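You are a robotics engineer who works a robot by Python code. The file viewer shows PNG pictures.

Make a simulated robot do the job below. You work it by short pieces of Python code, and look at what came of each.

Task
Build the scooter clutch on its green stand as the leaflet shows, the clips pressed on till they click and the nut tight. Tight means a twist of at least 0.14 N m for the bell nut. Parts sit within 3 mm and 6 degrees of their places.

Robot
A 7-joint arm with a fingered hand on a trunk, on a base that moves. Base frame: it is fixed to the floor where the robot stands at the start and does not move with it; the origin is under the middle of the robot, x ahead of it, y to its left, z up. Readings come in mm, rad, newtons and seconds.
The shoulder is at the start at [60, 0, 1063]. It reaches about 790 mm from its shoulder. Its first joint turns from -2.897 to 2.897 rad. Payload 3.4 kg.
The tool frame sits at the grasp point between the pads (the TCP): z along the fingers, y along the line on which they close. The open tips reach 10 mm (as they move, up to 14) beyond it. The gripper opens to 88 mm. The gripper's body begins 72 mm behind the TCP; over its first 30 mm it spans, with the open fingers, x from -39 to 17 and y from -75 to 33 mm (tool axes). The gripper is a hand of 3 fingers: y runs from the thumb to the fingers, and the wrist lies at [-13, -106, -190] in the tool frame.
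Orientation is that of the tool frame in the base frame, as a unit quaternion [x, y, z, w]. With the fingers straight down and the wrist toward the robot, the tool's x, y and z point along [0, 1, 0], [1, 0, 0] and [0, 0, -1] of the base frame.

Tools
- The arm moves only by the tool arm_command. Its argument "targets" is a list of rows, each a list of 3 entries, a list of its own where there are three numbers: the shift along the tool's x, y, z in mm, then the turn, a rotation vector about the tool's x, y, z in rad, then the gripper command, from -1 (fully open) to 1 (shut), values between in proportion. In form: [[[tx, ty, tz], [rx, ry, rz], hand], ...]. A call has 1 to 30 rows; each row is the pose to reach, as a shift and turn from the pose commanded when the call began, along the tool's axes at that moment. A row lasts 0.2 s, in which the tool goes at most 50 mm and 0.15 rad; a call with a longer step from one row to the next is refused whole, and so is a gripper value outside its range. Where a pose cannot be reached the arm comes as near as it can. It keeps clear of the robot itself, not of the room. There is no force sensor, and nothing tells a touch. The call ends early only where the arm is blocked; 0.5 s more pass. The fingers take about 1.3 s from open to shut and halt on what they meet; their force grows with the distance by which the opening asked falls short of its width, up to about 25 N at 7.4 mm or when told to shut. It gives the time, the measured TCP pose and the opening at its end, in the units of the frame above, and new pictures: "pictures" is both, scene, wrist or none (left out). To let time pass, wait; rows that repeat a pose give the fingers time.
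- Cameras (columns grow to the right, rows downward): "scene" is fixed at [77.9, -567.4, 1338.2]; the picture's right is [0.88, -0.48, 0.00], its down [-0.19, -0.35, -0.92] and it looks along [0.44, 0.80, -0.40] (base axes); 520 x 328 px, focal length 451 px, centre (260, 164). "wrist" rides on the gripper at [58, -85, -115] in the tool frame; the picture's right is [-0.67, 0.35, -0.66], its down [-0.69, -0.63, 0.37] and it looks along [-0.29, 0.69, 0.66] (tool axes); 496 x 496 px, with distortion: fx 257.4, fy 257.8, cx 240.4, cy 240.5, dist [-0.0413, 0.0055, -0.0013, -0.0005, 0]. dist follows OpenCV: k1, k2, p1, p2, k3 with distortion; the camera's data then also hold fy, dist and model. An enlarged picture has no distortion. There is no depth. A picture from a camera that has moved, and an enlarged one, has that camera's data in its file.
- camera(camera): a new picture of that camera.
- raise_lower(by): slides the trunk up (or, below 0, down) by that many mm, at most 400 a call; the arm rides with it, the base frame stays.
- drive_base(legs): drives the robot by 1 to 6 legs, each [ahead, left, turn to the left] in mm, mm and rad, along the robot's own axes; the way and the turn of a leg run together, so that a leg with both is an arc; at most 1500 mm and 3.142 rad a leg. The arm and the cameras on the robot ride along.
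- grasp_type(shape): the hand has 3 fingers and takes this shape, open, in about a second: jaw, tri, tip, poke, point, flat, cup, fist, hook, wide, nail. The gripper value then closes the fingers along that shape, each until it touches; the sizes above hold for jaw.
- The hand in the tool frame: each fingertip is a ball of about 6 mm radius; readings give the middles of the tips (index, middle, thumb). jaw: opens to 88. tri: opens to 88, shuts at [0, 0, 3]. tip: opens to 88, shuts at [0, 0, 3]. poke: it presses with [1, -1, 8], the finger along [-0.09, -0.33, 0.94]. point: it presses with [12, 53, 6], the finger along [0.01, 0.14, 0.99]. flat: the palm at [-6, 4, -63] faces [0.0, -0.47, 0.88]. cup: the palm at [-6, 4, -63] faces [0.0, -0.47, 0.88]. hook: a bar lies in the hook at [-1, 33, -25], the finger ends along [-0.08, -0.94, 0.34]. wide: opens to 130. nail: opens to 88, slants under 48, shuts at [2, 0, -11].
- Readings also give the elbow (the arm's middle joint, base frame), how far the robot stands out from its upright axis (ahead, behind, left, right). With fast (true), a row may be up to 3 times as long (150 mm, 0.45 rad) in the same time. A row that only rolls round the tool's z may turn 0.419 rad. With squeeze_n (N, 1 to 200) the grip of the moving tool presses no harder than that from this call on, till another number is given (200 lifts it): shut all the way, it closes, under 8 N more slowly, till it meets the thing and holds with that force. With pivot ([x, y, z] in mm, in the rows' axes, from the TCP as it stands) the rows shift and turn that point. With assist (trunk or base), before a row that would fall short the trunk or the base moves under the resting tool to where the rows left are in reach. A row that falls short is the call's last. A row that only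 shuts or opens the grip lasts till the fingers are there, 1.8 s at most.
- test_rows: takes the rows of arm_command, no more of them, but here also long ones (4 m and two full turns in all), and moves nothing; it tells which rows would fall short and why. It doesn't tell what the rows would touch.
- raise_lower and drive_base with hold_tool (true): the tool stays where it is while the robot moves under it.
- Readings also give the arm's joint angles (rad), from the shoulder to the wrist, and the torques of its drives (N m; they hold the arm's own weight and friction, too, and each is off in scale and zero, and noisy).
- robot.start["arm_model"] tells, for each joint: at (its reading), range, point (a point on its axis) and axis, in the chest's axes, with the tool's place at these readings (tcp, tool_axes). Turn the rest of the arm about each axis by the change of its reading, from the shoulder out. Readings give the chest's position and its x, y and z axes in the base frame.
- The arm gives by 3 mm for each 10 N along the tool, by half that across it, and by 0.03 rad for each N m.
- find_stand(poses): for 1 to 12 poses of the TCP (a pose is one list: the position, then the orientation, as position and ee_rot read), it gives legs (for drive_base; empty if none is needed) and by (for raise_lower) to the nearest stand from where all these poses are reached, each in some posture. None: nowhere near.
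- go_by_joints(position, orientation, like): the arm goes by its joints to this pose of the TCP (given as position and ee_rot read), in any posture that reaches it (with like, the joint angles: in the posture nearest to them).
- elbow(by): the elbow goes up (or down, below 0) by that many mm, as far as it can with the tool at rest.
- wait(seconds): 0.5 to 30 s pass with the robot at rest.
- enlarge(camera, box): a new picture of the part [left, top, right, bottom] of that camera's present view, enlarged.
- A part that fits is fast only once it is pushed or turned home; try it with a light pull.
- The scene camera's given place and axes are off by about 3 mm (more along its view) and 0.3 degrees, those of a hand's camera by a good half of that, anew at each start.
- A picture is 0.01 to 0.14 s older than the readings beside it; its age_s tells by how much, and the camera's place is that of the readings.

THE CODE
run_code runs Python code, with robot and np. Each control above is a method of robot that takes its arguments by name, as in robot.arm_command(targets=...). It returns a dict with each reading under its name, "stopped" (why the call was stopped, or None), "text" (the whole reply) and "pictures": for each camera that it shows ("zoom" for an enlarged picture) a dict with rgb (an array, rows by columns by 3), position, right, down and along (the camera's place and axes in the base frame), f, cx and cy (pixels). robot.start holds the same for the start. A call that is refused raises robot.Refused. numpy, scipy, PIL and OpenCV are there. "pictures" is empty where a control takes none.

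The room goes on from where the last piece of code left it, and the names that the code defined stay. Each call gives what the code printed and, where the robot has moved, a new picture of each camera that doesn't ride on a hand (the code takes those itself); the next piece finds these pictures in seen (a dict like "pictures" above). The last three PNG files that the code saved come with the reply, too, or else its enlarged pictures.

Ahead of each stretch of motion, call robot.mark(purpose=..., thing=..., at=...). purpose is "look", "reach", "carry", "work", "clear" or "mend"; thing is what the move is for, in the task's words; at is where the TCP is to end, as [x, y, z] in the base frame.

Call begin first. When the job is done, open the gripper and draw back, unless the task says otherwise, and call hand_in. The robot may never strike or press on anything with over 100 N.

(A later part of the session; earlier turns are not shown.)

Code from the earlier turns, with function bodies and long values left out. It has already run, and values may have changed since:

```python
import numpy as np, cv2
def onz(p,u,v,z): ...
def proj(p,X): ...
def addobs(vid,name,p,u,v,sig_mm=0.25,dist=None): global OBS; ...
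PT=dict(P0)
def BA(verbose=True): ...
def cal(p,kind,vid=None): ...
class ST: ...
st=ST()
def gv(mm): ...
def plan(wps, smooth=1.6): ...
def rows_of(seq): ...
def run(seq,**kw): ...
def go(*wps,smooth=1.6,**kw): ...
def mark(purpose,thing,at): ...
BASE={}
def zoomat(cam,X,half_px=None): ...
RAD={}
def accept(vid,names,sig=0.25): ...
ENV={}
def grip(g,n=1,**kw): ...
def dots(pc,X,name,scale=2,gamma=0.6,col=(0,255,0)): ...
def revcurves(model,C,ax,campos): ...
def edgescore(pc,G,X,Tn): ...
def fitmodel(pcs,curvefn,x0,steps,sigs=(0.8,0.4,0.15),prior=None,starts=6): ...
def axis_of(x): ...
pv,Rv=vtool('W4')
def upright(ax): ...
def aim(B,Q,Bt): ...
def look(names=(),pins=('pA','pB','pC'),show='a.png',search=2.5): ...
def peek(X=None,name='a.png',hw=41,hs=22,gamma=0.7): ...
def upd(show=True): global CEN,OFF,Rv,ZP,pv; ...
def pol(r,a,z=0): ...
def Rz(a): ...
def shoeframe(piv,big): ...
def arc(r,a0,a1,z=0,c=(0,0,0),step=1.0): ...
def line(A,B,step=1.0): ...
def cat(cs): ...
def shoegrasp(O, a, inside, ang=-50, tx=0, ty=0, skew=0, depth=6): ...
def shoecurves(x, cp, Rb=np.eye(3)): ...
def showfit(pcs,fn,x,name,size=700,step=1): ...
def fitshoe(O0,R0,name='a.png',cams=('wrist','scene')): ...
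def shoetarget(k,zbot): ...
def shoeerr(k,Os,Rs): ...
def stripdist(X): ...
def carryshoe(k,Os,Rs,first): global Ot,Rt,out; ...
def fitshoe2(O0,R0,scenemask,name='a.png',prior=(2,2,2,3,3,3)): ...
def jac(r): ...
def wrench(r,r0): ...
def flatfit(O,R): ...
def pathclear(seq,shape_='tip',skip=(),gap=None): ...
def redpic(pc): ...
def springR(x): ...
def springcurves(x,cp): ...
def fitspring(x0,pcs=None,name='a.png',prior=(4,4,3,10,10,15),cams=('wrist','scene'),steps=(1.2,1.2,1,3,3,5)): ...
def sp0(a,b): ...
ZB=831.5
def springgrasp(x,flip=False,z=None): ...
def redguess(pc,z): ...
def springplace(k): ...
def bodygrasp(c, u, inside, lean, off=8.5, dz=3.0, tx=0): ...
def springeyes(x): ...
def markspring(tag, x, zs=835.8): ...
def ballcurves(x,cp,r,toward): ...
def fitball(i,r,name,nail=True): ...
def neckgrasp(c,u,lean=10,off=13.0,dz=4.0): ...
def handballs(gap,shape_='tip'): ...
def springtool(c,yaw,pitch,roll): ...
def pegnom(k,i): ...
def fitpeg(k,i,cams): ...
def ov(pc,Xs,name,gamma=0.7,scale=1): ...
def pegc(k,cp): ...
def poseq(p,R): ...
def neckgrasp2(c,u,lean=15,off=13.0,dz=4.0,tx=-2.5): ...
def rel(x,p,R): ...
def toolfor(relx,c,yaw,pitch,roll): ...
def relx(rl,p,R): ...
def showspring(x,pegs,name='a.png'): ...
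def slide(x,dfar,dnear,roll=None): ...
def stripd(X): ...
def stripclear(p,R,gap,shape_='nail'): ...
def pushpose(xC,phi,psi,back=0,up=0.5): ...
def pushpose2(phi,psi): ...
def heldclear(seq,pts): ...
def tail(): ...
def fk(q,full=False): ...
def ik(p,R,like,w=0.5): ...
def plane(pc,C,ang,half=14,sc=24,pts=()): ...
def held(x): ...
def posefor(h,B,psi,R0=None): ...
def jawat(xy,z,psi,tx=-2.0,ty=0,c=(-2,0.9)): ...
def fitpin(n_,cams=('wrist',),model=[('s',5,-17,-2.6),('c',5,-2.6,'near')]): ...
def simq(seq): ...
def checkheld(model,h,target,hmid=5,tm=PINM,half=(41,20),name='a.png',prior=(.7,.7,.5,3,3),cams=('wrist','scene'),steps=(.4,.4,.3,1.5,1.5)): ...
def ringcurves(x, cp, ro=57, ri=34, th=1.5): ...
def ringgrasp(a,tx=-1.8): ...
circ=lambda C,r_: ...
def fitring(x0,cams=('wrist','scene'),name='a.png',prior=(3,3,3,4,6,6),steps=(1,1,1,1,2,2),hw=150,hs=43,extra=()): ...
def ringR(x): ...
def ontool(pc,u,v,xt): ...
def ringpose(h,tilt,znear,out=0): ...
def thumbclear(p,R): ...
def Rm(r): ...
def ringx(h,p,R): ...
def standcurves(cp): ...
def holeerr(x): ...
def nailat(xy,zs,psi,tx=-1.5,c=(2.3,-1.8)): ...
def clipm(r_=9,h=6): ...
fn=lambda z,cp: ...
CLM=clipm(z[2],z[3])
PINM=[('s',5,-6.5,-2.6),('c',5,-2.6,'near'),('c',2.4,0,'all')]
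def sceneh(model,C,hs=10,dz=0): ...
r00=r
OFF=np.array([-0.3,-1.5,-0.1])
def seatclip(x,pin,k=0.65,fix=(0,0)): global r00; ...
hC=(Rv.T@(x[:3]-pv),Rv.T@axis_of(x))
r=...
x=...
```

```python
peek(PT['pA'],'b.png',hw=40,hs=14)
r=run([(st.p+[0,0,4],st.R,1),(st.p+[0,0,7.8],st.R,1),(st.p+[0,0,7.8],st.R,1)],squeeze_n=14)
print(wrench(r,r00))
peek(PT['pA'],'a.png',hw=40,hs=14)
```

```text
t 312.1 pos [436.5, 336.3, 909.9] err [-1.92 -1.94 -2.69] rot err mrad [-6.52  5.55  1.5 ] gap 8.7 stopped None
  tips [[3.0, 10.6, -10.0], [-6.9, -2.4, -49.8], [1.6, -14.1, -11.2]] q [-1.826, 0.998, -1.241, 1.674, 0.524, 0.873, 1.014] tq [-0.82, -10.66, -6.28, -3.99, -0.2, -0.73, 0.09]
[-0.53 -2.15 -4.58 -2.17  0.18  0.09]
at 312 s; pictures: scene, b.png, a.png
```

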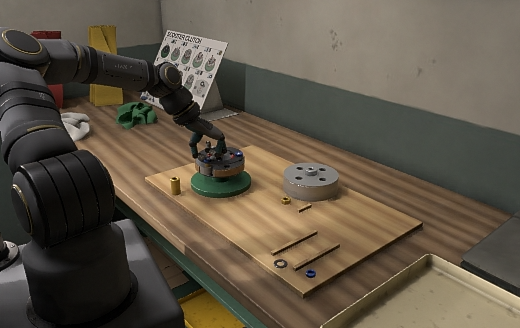

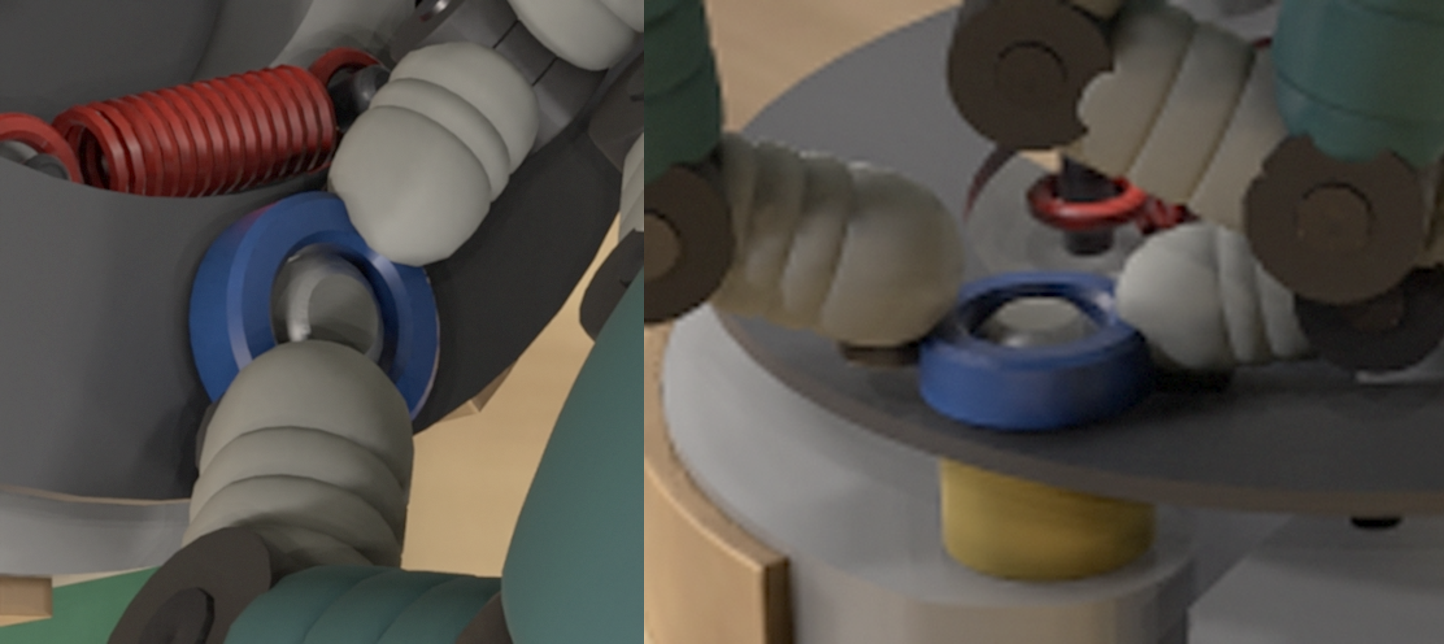

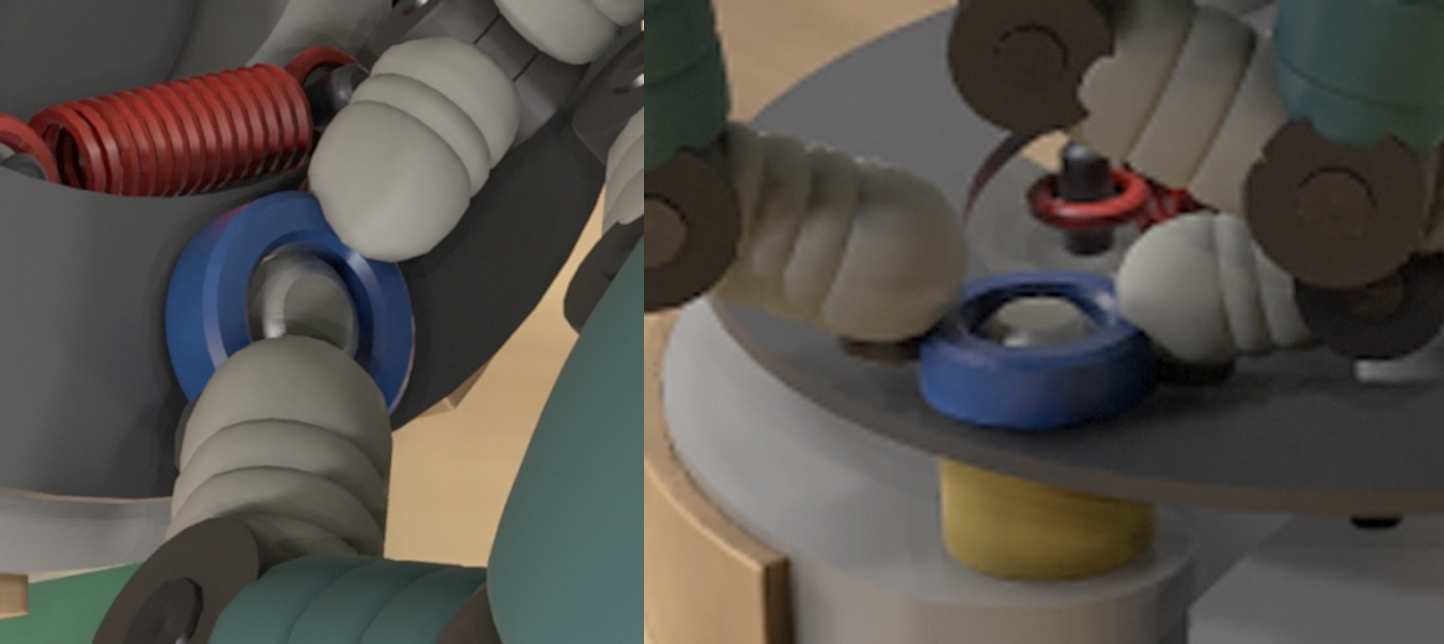

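```python
ENV['clA']=(PT['pA'][:2].copy(),9,918)
mark('clear','blue clip',st.p+[0,0,20])
r=run([(st.p+[0,0,-2],st.R,gv(18)),(st.p+[0,0,-1.5],st.R,gv(27))],squeeze_n=8)
OFF=np.array([0.3,-1.5,0.5])
pg,Rg=nailat(PT['clip1'],ZB,12,tx=-2.8);ph=pg+[0,0,11]-OFF
seq=plan([dict(p=st.p+[0,0,11],v=8),dict(p=st.p+[-5,-24,22],v=26),dict(p=[455,120,900],R=Rg,v=48),dict(p=ph+[-1,14,30],v=42),dict(p=ph+[0,0,9],v=22),dict(p=ph,v=10)])
print(len(seq),pathclear(seq[1:],'nail'),stripclear(pg,Rg,28),min(min(stripclear(p,R,27).values()) for p,R,g in seq[-6:]));t=robot.test_rows(targets=rows_of(seq))['text'];print(t);print(simq(seq)[::3])
assert 'every row' in t
mark('reach','blue clip',pg)
r=run(seq)
look(['clip1','washer'],pins=(),show='a.png')
peek(PT['clip1'],'b.png',hw=90,hs=30)
```

```text
t 313.3 pos [436.7, 336.7, 910.4] err [-1.72 -1.54 -0.69] rot err mrad [-7.07  2.69  3.12] gap 27.2 stopped None
  tips [[1.6, 19.9, -9.7], [-6.5, -2.7, -42.4], [1.7, -19.7, -11.5]] q [-1.826, 1.0, -1.241, 1.672, 0.524, 0.873, 1.014] tq [0.2, -9.47, -5.1, -2.93, -0.21, -0.23, 0.06]
15 [(11.3, 'index', 'clA', 0), (19.8, 'index', 'ring', 1), (30.7, 'index', 'ring', 2)] {'thumb': 19.6, 'index': 16.2, 'middle': 31.1, 'flange': 84.1, 'cam': 113.1, 'tk': 23.2, 'ik': 16.5} 16.3
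every row is in reach
fingertips at the last pose, as now bent (base frame): [[491.0, -39.0, 851.0], [468.0, -53.0, 881.0], [452.0, -48.0, 850.0]]
[[-1.82  1.   -1.24  1.66  0.53  0.88  1.02]
 [-1.93  0.85 -1.32  1.91  0.48  0.71  0.86]
 [-1.83  0.36 -1.32  2.37  0.23  0.09  0.35]
 [-0.88  0.14 -0.83  2.51 -0.84 -0.24  0.77]
 [-0.55  0.42 -0.85  2.42 -1.11 -0.6   0.88]]
t 317.5 pos [472.6, -44.6, 840.5] err [ 0.49 -1.42  1.91] rot err mrad [-4.02  1.51  5.85] gap 27.2 stopped None
  tips [[1.0, 19.8, -9.5], [-8.2, -2.9, -39.9], [0.5, -20.7, -11.4]] q [-0.342, 0.422, -0.658, 2.407, -1.063, -0.581, 0.766] tq [-0.45, -6.93, -1.01, -2.76, 0.24, -0.36, 0.03]
W81 {'clip1': [0.2, -0.6], 'washer': [-0.2, -0.5]}
at 317 s; pictures: scene, a.png, b.png
```

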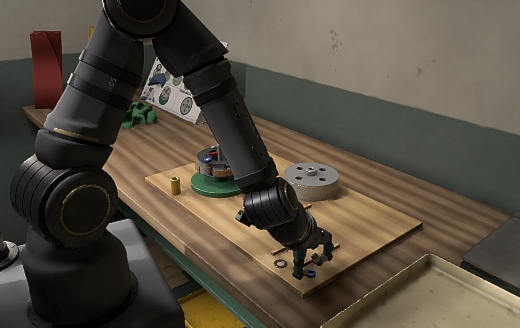

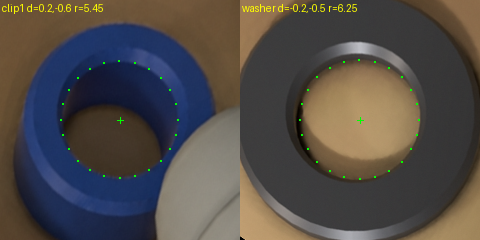

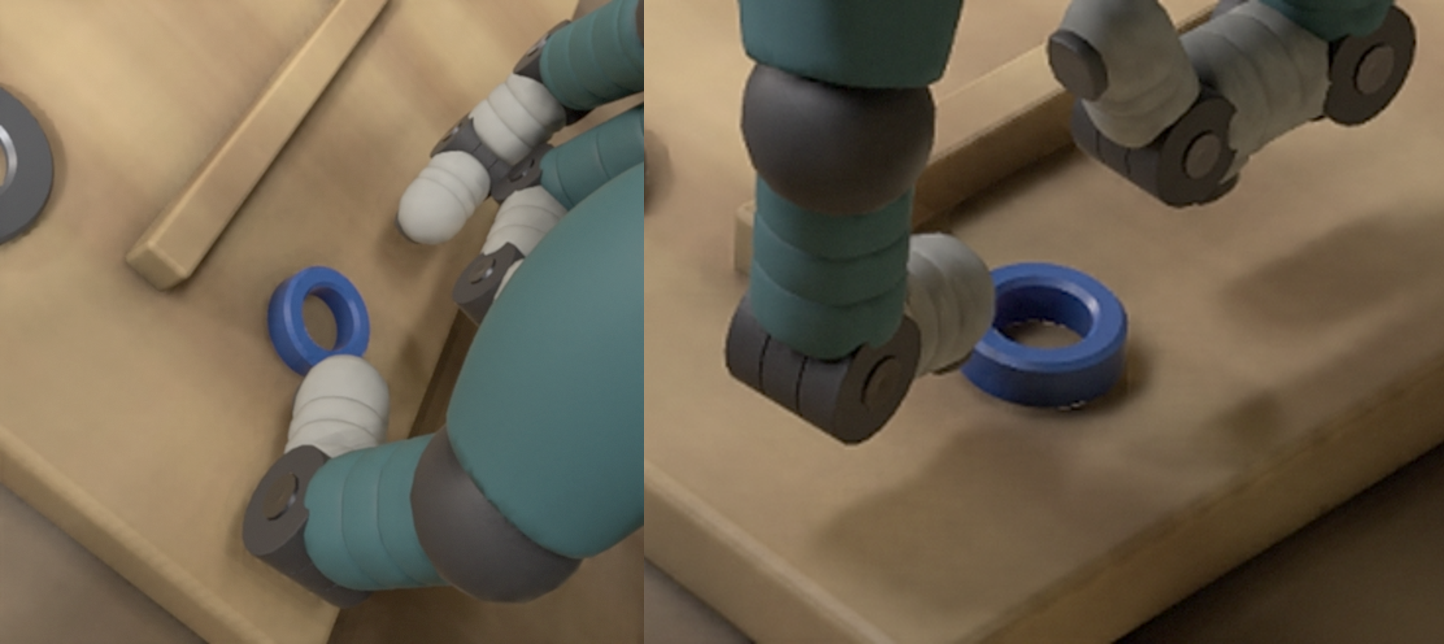

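```python
accept(st.vid,['clip1','washer'],0.2);BA(False);upd()
pg,Rg=nailat(PT['clip1'],ZB-0.5,12,tx=-3)
r=go(dict(p=pg-OFF+[0,0,4],R=Rg,v=7),dict(p=pg-OFF,v=4),smooth=1.0)
r=grip(1,squeeze_n=5)
look(['washer'],pins=(),show=None);accept(st.vid,['washer'],0.2);BA(False);upd()
x=checkheld(CLM,(Rv.T@(np.r_[PT['clip1'][:2],ZB]-pv),Rv.T@[0,0,1.]),PT['clip1'],hmid=4,half=(35,14),prior=(1.5,1.5,.7,3,3),steps=(.7,.7,.3,1.5,1.5),name='b.png')
print(held(x))
ax=np.array([0,-0.04,-1.]);hC=(np.array([2.5,-2.3,-2.4]),ax/np.linalg.norm(ax))
pH,RH=posefor(hC,PT['pC']+[0,0,4.0],5);OFF=np.array([-0.4,-1.7,0.1]);pHc=pH-OFF
seq=plan([dict(p=st.p+[0,0,14],v=9),dict(p=st.p+[18,35,55],v=35),dict(p=[555,250,935],R=RH,v=48),dict(p=[552,385,938],v=48),dict(p=pHc+[10,2,9],v=35),dict(p=pHc+[0,0,3],v=12),dict(p=pHc,v=6)])
print(len(seq),pathclear(seq,'nail',gap=13));t=robot.test_rows(targets=rows_of(seq))['text'];print(t);print(simq(seq)[::3])
```

```text
OFF [ 0.33 -2.36  1.66] rot [-3.52 -0.93  4.81] CEN [477.93 359.42 917.91]
t 318.5 pos [472.9, -44.7, 827.8] err [ 0.8  -2.34  1.86] rot err mrad [-4.75  4.93  5.85] gap 27.5 stopped None
  tips [[1.0, 19.8, -9.5], [-8.2, -2.9, -39.9], [0.8, -19.6, -11.6]] q [-0.339, 0.48, -0.646, 2.402, -0.998, -0.618, 0.723] tq [0.46, -5.89, -0.68, -2.51, 0.12, -0.23, 0.02]
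t 319.7 pos [472.0, -44.3, 827.0] err [-0.1  -1.94  1.06] rot err mrad [-4.75  4.93  5.85] gap 15.0 stopped None
  tips [[1.7, 11.0, -10.7], [-8.5, -3.3, -41.3], [1.4, -15.0, -12.3]] q [-0.337, 0.482, -0.644, 2.402, -0.995, -0.62, 0.719] tq [0.07, -6.44, -1.1, -2.51, 0.18, -0.4, 0.05]
W82 {'washer': [-0.2, 1.0]}
OFF [-0.63 -2.4   1.4 ] rot [-2.41  2.88  6.39] CEN [477.93 359.42 917.88]
predicted err [ 0.    0.   -4.97] [ 0. -0.] fit err [-0.33  0.01 -4.92] tilt [-1.14 -0.03] 0.30
(array([ 2.26, -1.13, -4.28]), array([ 0.  ,  0.03, -1.  ]))
17 [(8.4, 'index', 'pC', 16), (10.4, 'index', 'pC', 15), (14.7, 'thumb', 'pC', 14)]
every row is in reach
fingertips at the last pose, as now bent (base frame): [[493.0, 406.0, 930.0], [481.0, 395.0, 961.0], [467.0, 404.0, 932.0]]
[[-0.34  0.48 -0.64  2.41 -0.98 -0.62  0.71]
 [-0.43  0.26 -0.59  2.39 -1.14 -0.37  0.93]
 [-0.23  0.25  0.07  2.18 -0.97  0.12  1.07]
 [-0.41  0.48  0.22  1.72 -0.81  0.53  1.11]
 [-0.66  0.76  0.25  1.27 -0.81  0.8   1.2 ]
 [-0.78  0.7   0.22  1.42 -0.87  0.79  1.4 ]]
at 320 s; pictures: scene, b.png
```

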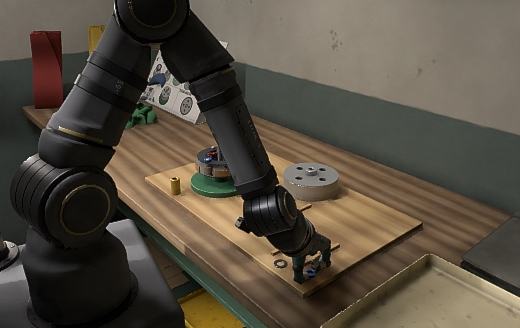

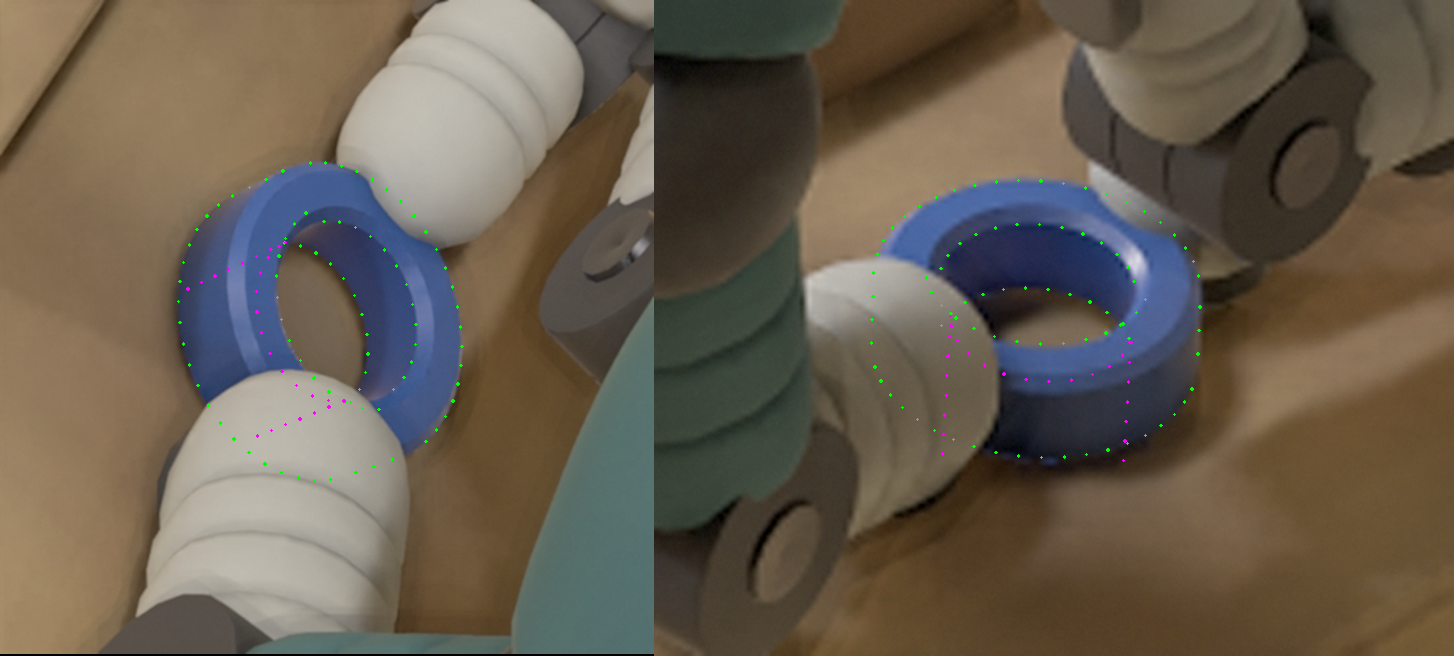

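```python
mark('carry','blue clip',pH)
r=run(seq,squeeze_n=5)
look([],show='b.png')
peek(PT['pC'],'a.png',hw=40,hs=14)
```

```text
t 324.3 pos [482.1, 402.1, 919.8] err [-0.87 -2.65  0.46] rot err mrad [-0.97 -0.39  4.69] gap 0.4 stopped None
  tips [[3.3, 2.5, -10.9], [-7.2, -1.6, -48.2], [2.2, -7.1, -12.0]] q [-1.002, 0.674, -0.091, 1.443, -0.623, 0.702, 1.269] tq [-0.07, -12.54, -0.38, -4.67, -0.24, -0.21, 0.09]
W83 {'pA': [0.2, 1.1], 'pB': [1.5, 1.8], 'pC': [1.0, 0.2]}
at 324 s; pictures: scene, b.png, a.png
```

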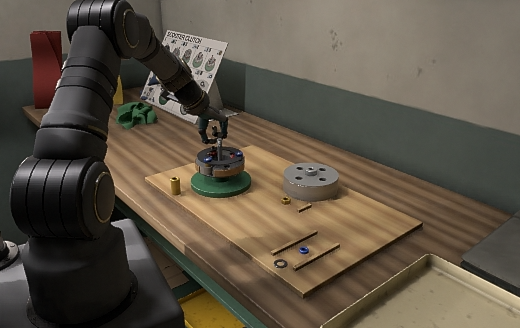

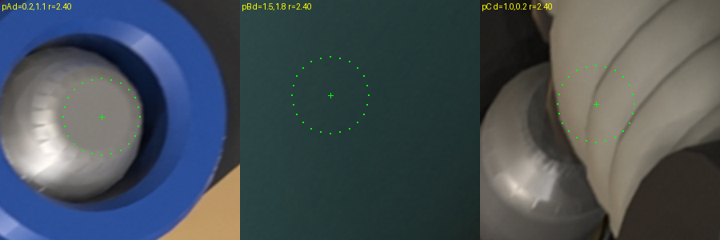

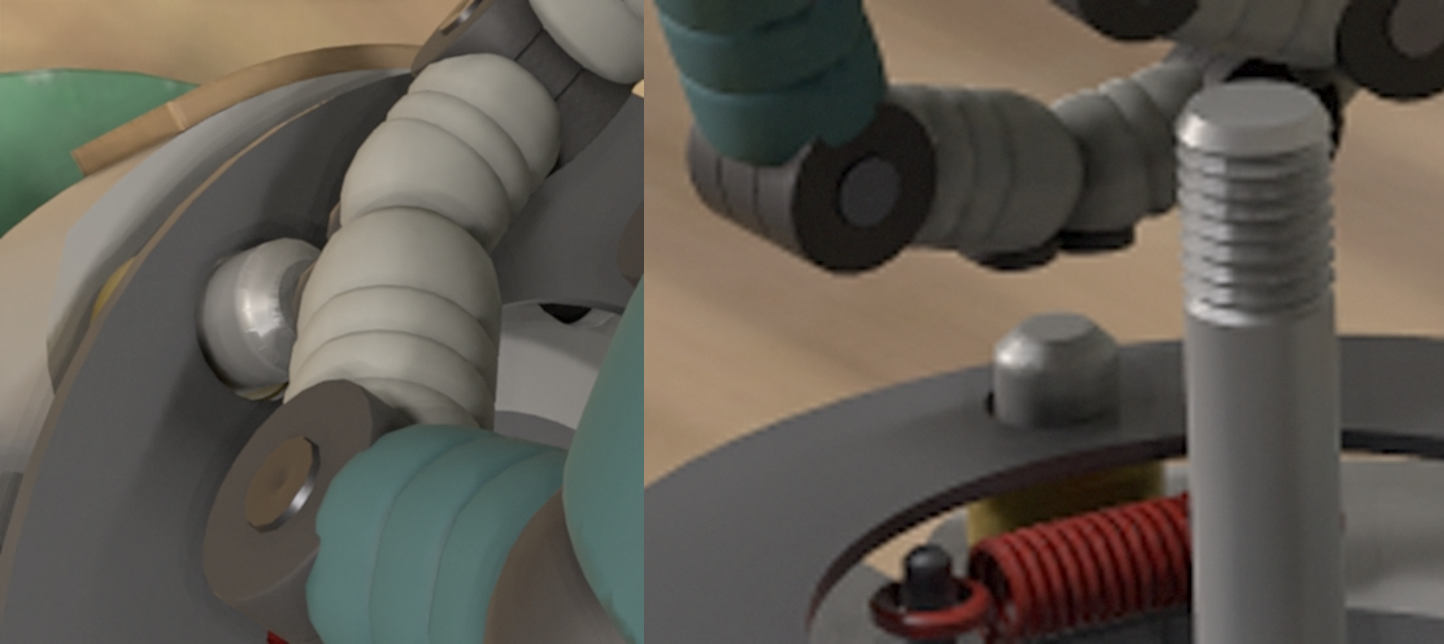

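```python
b=cal(BASE['scene'],'scene');X=onz(b,303.5,250.5,ZB+4);print(X)
pc=cal(zoomat('scene',X,14),'scene')
fn=lambda z,cp:revcurves(CLM,np.r_[z[:2],ZB],[0,0,1],cp)
z,s=fitmodel([pc],fn,X[:2],[1,1],prior=np.array([5,5]),sigs=(1.5,.6,.2));print(z,s)
ov(pc,[(fn(z,np.array(pc['position']))[0][::2],(0,255,0))],'a.png',scale=2)
dots(cal(zoomat('scene',X,60),'scene'),[],'b.png',scale=2,gamma=.7)
for psi in(0,11,20):
    p,R=nailat(z,ZB,psi,tx=-3);print(psi,stripclear(p,R,28))
```

```text
[497.27  20.66 835.5 ]
[499.1   21.33] 0.40028624423507086
0 {'thumb': 10.8, 'index': 14.4, 'middle': 9.0, 'flange': 70.4, 'cam': 93.5, 'tk': 10.5, 'ik': 13.5}
11 {'thumb': 17.0, 'index': 19.2, 'middle': 11.5, 'flange': 68.5, 'cam': 92.3, 'tk': 17.5, 'ik': 19.7}
20 {'thumb': 11.0, 'index': 14.0, 'middle': 13.2, 'flange': 67.8, 'cam': 93.0, 'tk': 10.8, 'ik': 13.5}
at 324 s; pictures: a.png, b.png
```

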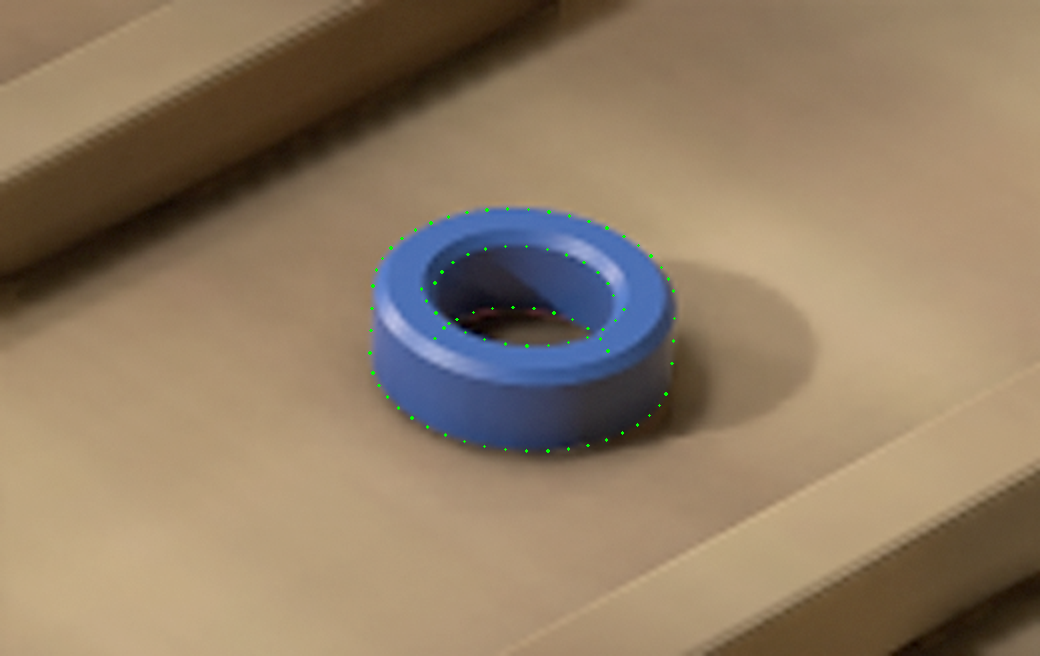

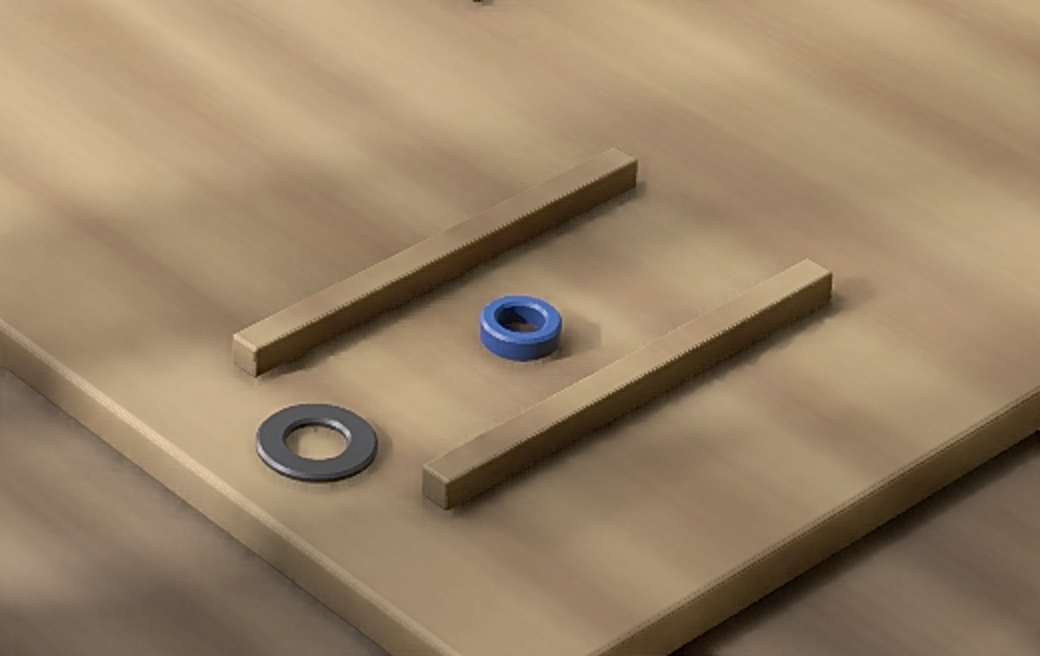

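```python
PT['clip4']=np.r_[z,PT['clip1'][2]];RAD['clip4']=RAD['clip1']
pc=zoomat('scene',PT['clip4'],14);uv=proj(cal(pc,'scene'),PT['clip4']);addobs('S','clip4',pc,uv[0],uv[1],0.2)
OFF=np.array([0.2,-2.2,1.3])
pg,Rg=nailat(PT['clip4'],ZB,11,tx=-3);ph=pg+[0,0,12]-OFF
seq=plan([dict(p=st.p+[10,2,10],v=16),dict(p=[552,385,938],g=gv(27),v=40),dict(p=[548,250,930],R=Rg,v=48),dict(p=ph+[3,16,32],v=48),dict(p=ph+[0,0,9],v=24),dict(p=ph,v=10)])
print(len(seq),pathclear(seq,'nail'));t=robot.test_rows(targets=rows_of(seq))['text'];print(t)
assert 'every row' in t
mark('mend','blue clip',pg)
r=run(seq)
look(['clip4','washer','nut'],pins=(),show='a.png')
peek(PT['clip4'],'b.png',hw=90,hs=30)
```

```text
14 [(12.0, 'index', 'pC', 0), (20.2, 'thumb', 'pC', 1), (20.3, 'thumb', 'shaft', 3)]
every row is in reach
fingertips at the last pose, as now bent (base frame): [[502.0, 23.0, 851.0], [498.0, 12.0, 887.0], [493.0, 21.0, 851.0]]
t 327.5 pos [499.3, 19.7, 837.5] err [-1.98 -1.95 -1.3 ] rot err mrad [-2.42  0.96  4.9 ] gap 26.6 stopped None
  tips [[0.8, 18.7, -11.1], [-7.3, -4.5, -39.8], [1.2, -20.1, -11.0]] q [-0.536, 0.45, -0.602, 2.346, -0.841, -0.445, 0.791] tq [-0.47, -7.15, -1.23, -3.35, 0.2, -0.41, 0.0]
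W84 {'clip4': [0.2, 0.6], 'washer': [0.8, 0.3], 'nut': [0.2, -0.8]}
at 328 s; pictures: scene, a.png, b.png
```

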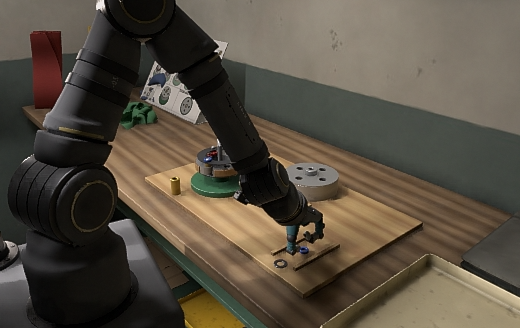

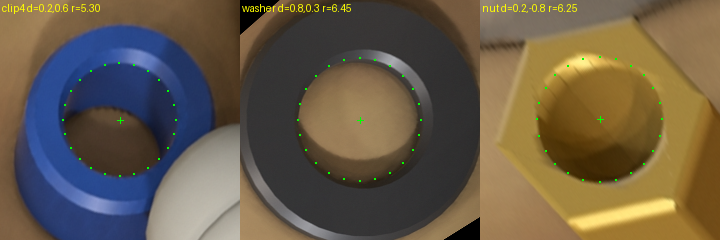

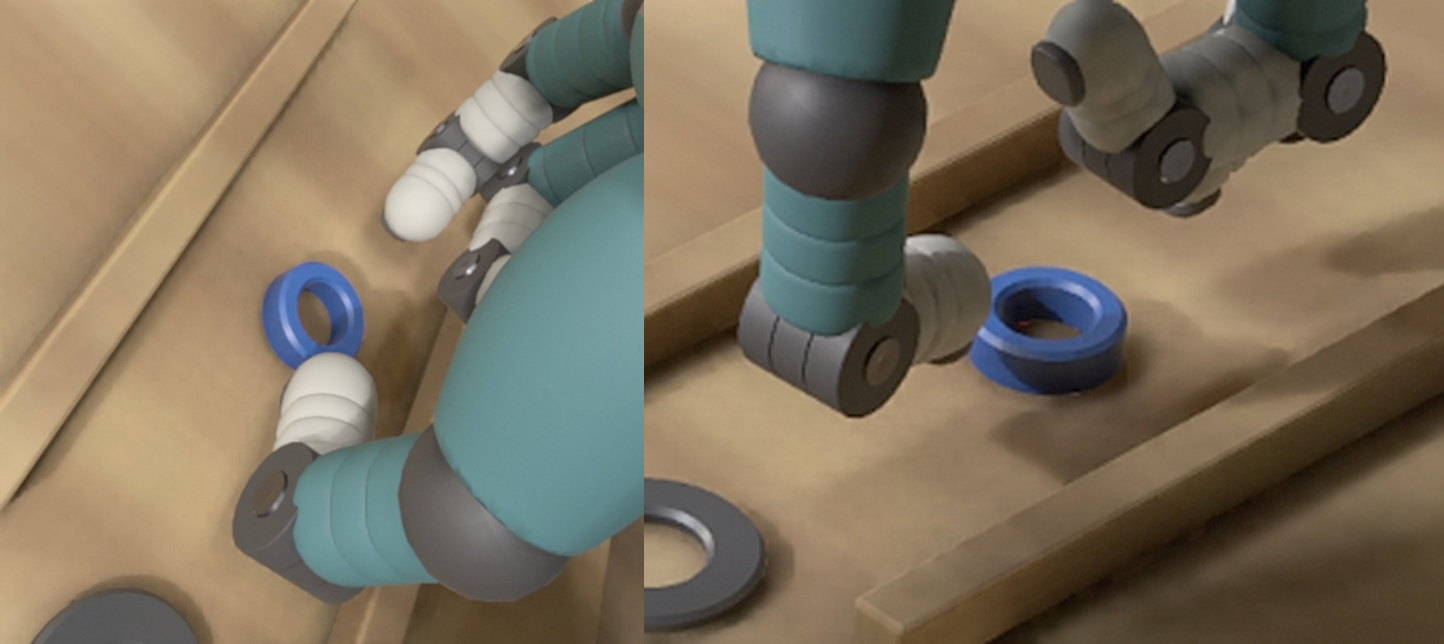

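```python
accept(st.vid,['clip4','washer'],0.2);accept(st.vid,['nut'],0.5);BA(False);upd()
pg,Rg=nailat(PT['clip4'],ZB-1.0,11,tx=-2.6)
r=go(dict(p=pg-OFF+[0,0,4],R=Rg,v=7),dict(p=pg-OFF,v=4),smooth=1.0)
r=run([(st.p,st.R,1)]*4,squeeze_n=10)
peek(PT['clip4'],'b.png',hw=40,hs=14)
r=run([(st.p+[0,0,6],st.R,1),(st.p+[0,0,14],st.R,1)],squeeze_n=10)
look(['washer','nut'],pins=(),show=None);accept(st.vid,['washer'],0.2);accept(st.vid,['nut'],0.5);BA(False);upd()
x=checkheld(CLM,hC,PT['clip4'],hmid=4,half=(35,14),prior=(1.5,1.5,2,6,6),steps=(.7,.7,.7,3,3),name='a.png');print(held(x))
```

```text
OFF [-0.44 -2.15 -0.26] rot [-0.01  2.38  4.51] CEN [477.93 359.41 917.88]
t 328.7 pos [501.3, 21.3, 828.6] err [-0.71 -0.52  1.26] rot err mrad [0.93 2.83 4.99] gap 26.6 stopped None
  tips [[0.8, 18.7, -11.1], [-7.4, -2.9, -40.4], [1.2, -20.1, -11.0]] q [-0.525, 0.499, -0.59, 2.328, -0.822, -0.468, 0.787] tq [-0.32, -7.31, -1.35, -2.7, 0.22, -0.42, 0.02]
t 330.7 pos [501.2, 21.4, 829.1] err [-0.81 -0.42  1.76] rot err mrad [2.2  4.37 5.03] gap 11.3 stopped None
  tips [[1.9, 9.5, -10.1], [-7.1, -3.5, -47.6], [1.4, -15.1, -11.2]] q [-0.527, 0.496, -0.59, 2.33, -0.822, -0.466, 0.787] tq [0.23, -6.97, -1.07, -2.41, 0.02, -0.1, 0.06]
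t 331.7 pos [501.1, 21.2, 842.2] err [-0.91 -0.62  0.86] rot err mrad [3.74 3.1  5.06] gap 11.0 stopped None
  tips [[1.9, 9.5, -10.1], [-6.6, -1.5, -48.3], [1.4, -15.1, -11.2]] q [-0.515, 0.433, -0.581, 2.337, -0.885, -0.419, 0.822] tq [0.5, -7.78, -0.8, -3.47, 0.08, -0.25, 0.09]
W85 {'washer': [-0.2, 0.2], 'nut': [0.1, 0.4]}
OFF [-0.34 -1.37  0.79] rot [2.45 5.7  4.45] CEN [477.94 359.42 917.88]
predicted err [-0.37  0.87  8.24] [-4.47 -1.1 ] fit err [-0.34 -0.    7.75] tilt [1.17 2.78] 0.29
(array([ 1.64, -2.47, -1.92]), array([ 0.05,  0.07, -1.  ]))
at 332 s; pictures: scene, b.png, a.png
```

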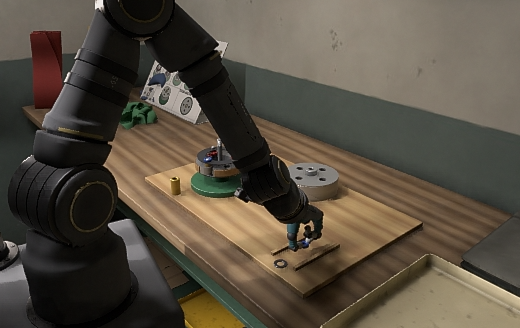

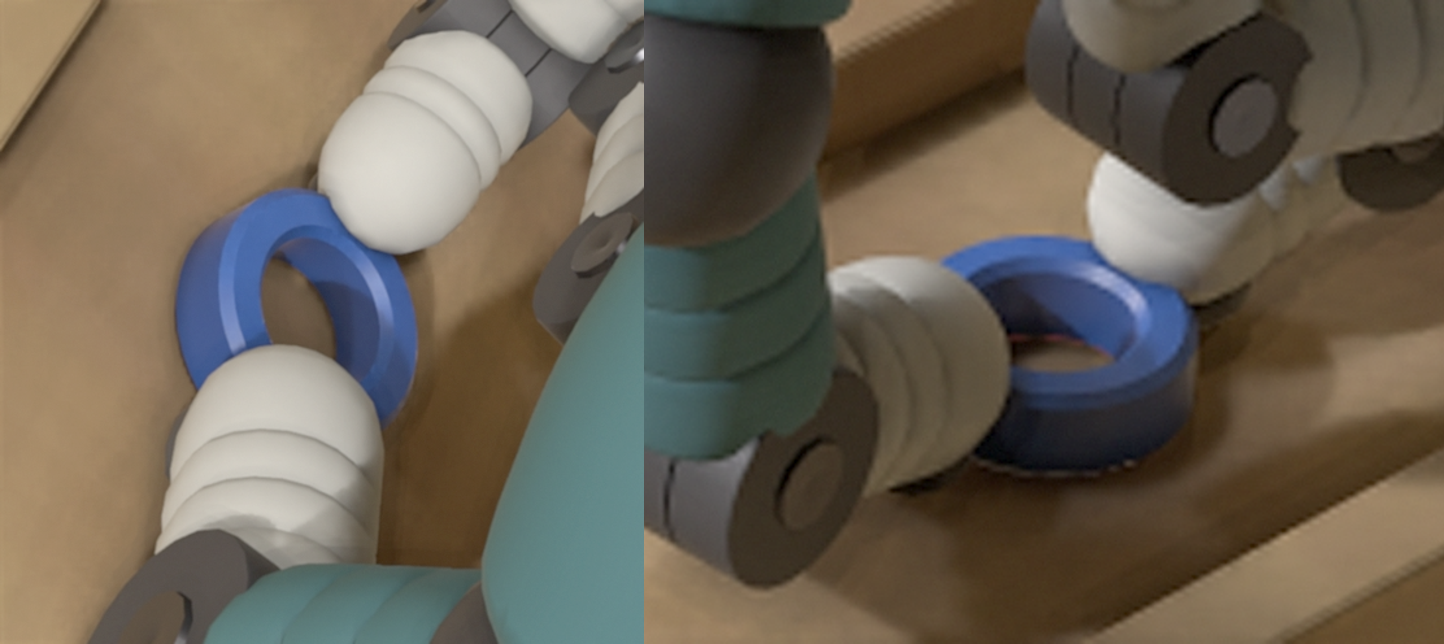

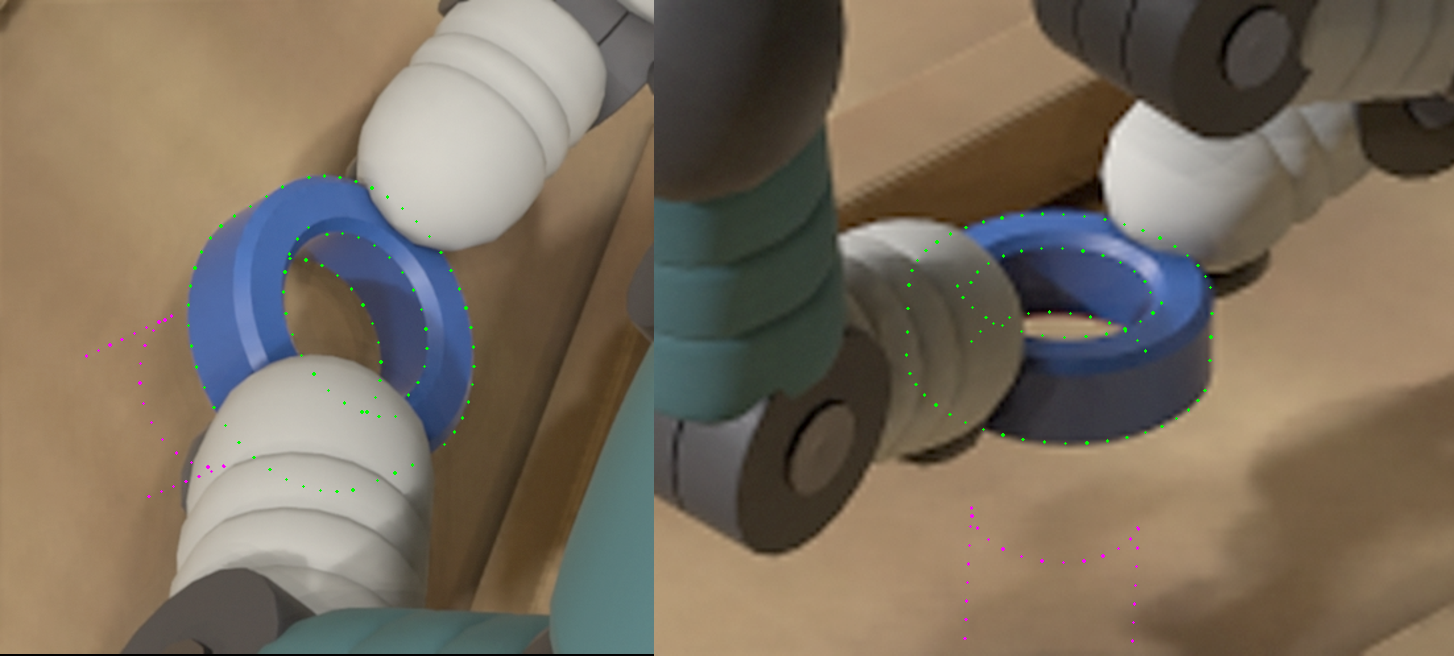

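```python
ax=np.array([0.03,0.03,-1.]);hC=(np.array([1.8,-2.4,-1.8]),ax/np.linalg.norm(ax))
pH,RH=posefor(hC,PT['pC']+[0,0,4.0],5);OFF=np.array([-0.7,-2.2,0.3]);pHc=pH-OFF
seq=plan([dict(p=st.p+[10,35,35],v=32),dict(p=[552,250,932],R=RH,v=48),dict(p=[550,385,936],v=48),dict(p=pHc+[10,2,9],v=35),dict(p=pHc+[0,0,3],v=12),dict(p=pHc,v=6)],smooth=2)
print(len(seq),pathclear(seq,'nail',gap=13));t=robot.test_rows(targets=rows_of(seq))['text'];print(t)
assert 'every row' in t
mark('carry','blue clip',pH)
r=run(seq,squeeze_n=10)
look([],show=None);accept(st.vid,['pA'],0.2);BA(False);upd()
x=checkheld(CLM,hC,PT['pC'],hmid=2,tm=PINM,half=(35,14),prior=(1.5,1.5,1.5,6,6),steps=(.6,.6,.6,3,3))
```

```text
14 [(9.4, 'index', 'pC', 13), (10.6, 'thumb', 'pC', 12), (13.3, 'thumb', 'pC', 11)]
every row is in reach
fingertips at the last pose, as now bent (base frame): [[492.0, 407.0, 930.0], [480.0, 396.0, 969.0], [467.0, 405.0, 930.0]]
t 335.4 pos [482.3, 404.7, 918.4] err [-1.16 -1.32 -1.44] rot err mrad [-1.59 -1.19  4.63] gap 10.1 stopped None
  tips [[1.9, 9.5, -10.1], [-6.6, -1.5, -48.3], [2.2, -13.7, -11.8]] q [-1.009, 0.649, -0.079, 1.513, -0.778, 0.642, 1.435] tq [0.43, -12.3, -0.26, -4.66, -0.23, -0.16, 0.01]
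W86 {'pA': [-0.6, -0.9], 'pB': [2.5, 2.3], 'pC': [-2.1, -1.1]}
OFF [-0.45 -0.73 -0.6 ] rot [ 0.12 -0.54  4.57] CEN [477.92 359.41 917.88]
predicted err [0.26 1.47 3.1 ] [-0.03 -0.01] fit err [ 0.98 -0.08  1.74] tilt [ 2.61 18.42] 0.26
at 335 s; pictures: scene, a.png
```

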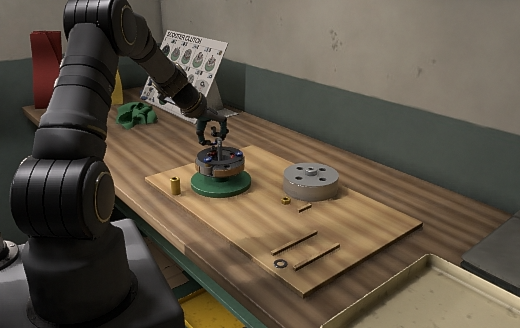

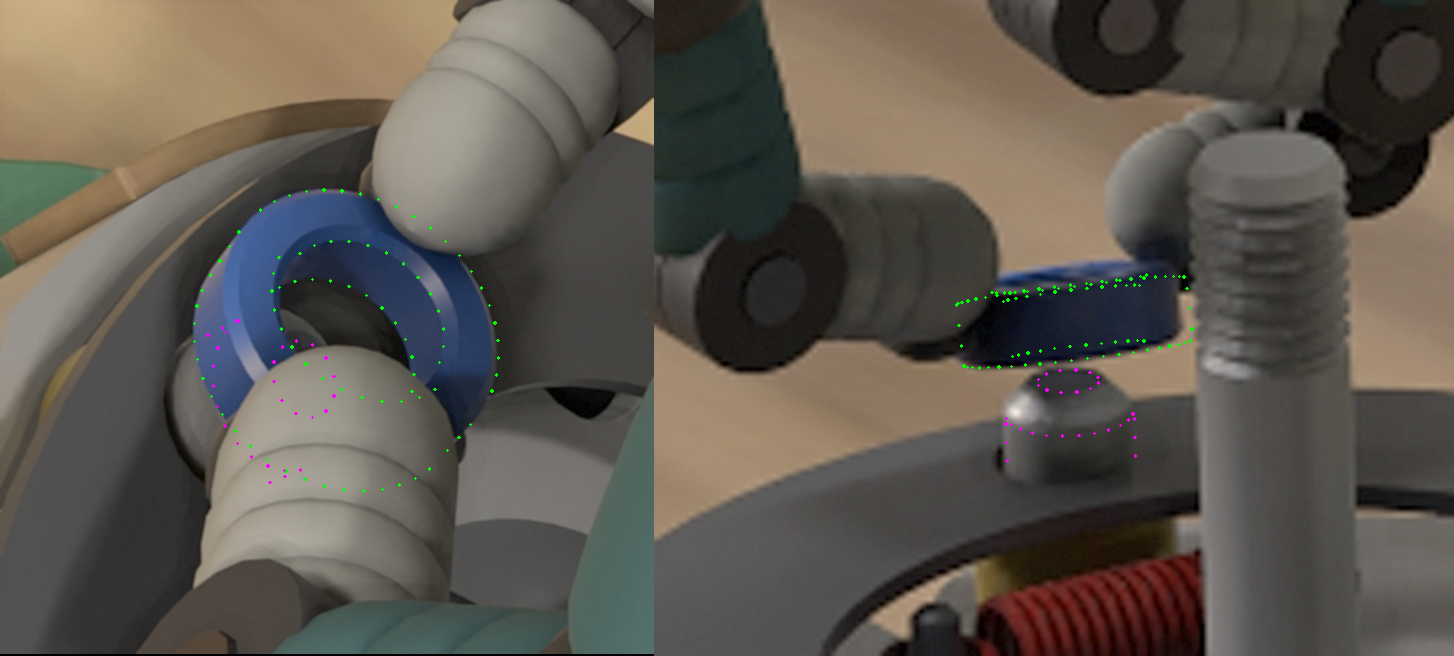

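```python
x=x+[-0.3,0,0.4,0,-1]
hC=(Rv.T@(x[:3]-pv),Rv.T@axis_of(x))
r=seatclip(x,'pC',0.45,fix=(0,-0.35))
look([],show=None);accept(st.vid,['pA'],0.2);BA(False);upd()
x=checkheld(CLM,(Rv.T@(np.r_[PT['pC'][:2],912.6]-pv),Rv.T@[0,0.05,1.]),PT['pC'],hmid=2,tm=PINM,half=(35,14),prior=(1.5,1.5,2.5,6,6),steps=(.6,.6,1,3,3));print(wrench(r,r00))
```

```text
t 336.9 pos [481.3, 403.6, 913.2] err [-1.49 -2.26  1.64] rot err mrad [-5.87  0.25  7.84] gap 10.9 stopped None
  tips [[3.0, 10.6, -11.1], [-7.0, -0.5, -48.6], [3.4, -13.5, -12.8]] q [-1.052, 0.604, -0.162, 1.649, -0.86, 0.438, 1.618] tq [-0.48, -10.06, -0.61, -3.88, -0.17, -0.12, 0.07]
W87 {'pA': [0.3, -1.3], 'pB': [2.5, 2.5], 'pC': [0.4, 0.4]}
OFF [-0.72 -1.53  0.45] rot [-3.43  3.09  6.64] CEN [477.91 359.39 917.88]
predicted err [ 0.    0.   -5.33] [-0.    2.86] fit err [-0.88  0.18 -4.33] tilt [-0.39  3.53] 0.25
[-0.77 -2.64  4.92 -2.62  1.54  0.47]
at 337 s; pictures: scene, a.png
```

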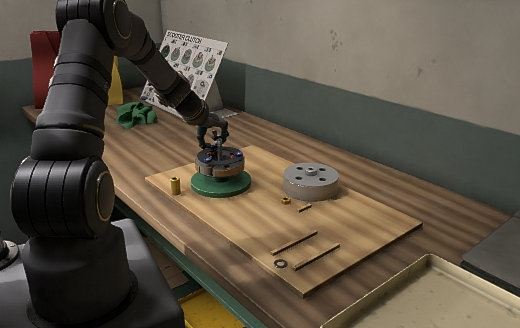

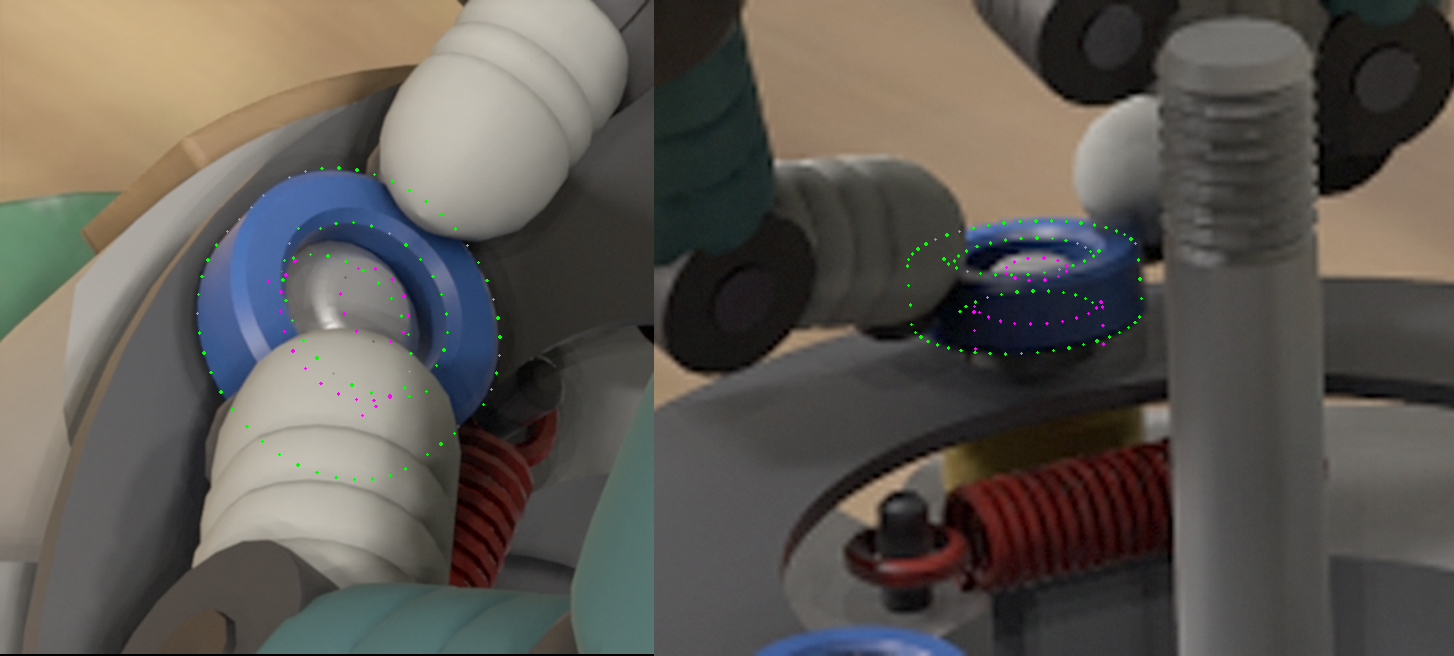

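```python
d=np.array([0.7,0,0])
r=run([(st.p+d+[0,0,-0.7],st.R,1),(st.p+d+[0,0,-3],st.R,1),(st.p+d+[0,0,-5.6],st.R,1),(st.p+d+[0,0,-5.6],st.R,1)],squeeze_n=14)
print(wrench(r,r00))
look([],show=None);accept(st.vid,['pA'],0.2);BA(False);upd()
x=checkheld(CLM,(Rv.T@(np.r_[PT['pC'][:2],912]-pv),Rv.T@[0,0,1.]),PT['pC'],hmid=2,tm=PINM,half=(35,14),prior=(1.5,1.5,2.5,5,5),steps=(.6,.6,1,2,2))
peek(PT['pC'],'b.png',hw=40,hs=14)
```

```text
t 337.8 pos [483.2, 402.7, 911.5] err [-0.29 -3.16  5.54] rot err mrad [-0.09  0.97  2.36] gap 10.4 stopped None
  tips [[8.7, 8.9, -9.3], [-7.0, -0.5, -48.6], [3.4, -13.5, -12.8]] q [-1.054, 0.611, -0.169, 1.649, -0.864, 0.433, 1.628] tq [-1.33, -7.1, 1.33, -2.16, 0.15, -0.58, -0.06]
[-0.7  -4.61 10.76 -4.79  1.34  0.24]
W88 {'pA': [0.4, -2.3], 'pB': [1.9, 2.4], 'pC': [1.5, -0.5]}
OFF [-0.7  -2.92  5.19] rot [0.14 1.65 1.85] CEN [477.89 359.37 917.87]
predicted err [ 0.    0.   -5.91] [-0.  0.] fit err [ 0.86  0.61 -6.73] tilt [ 0.44 -0.95] 0.23
at 338 s; pictures: scene, a.png, b.png
```

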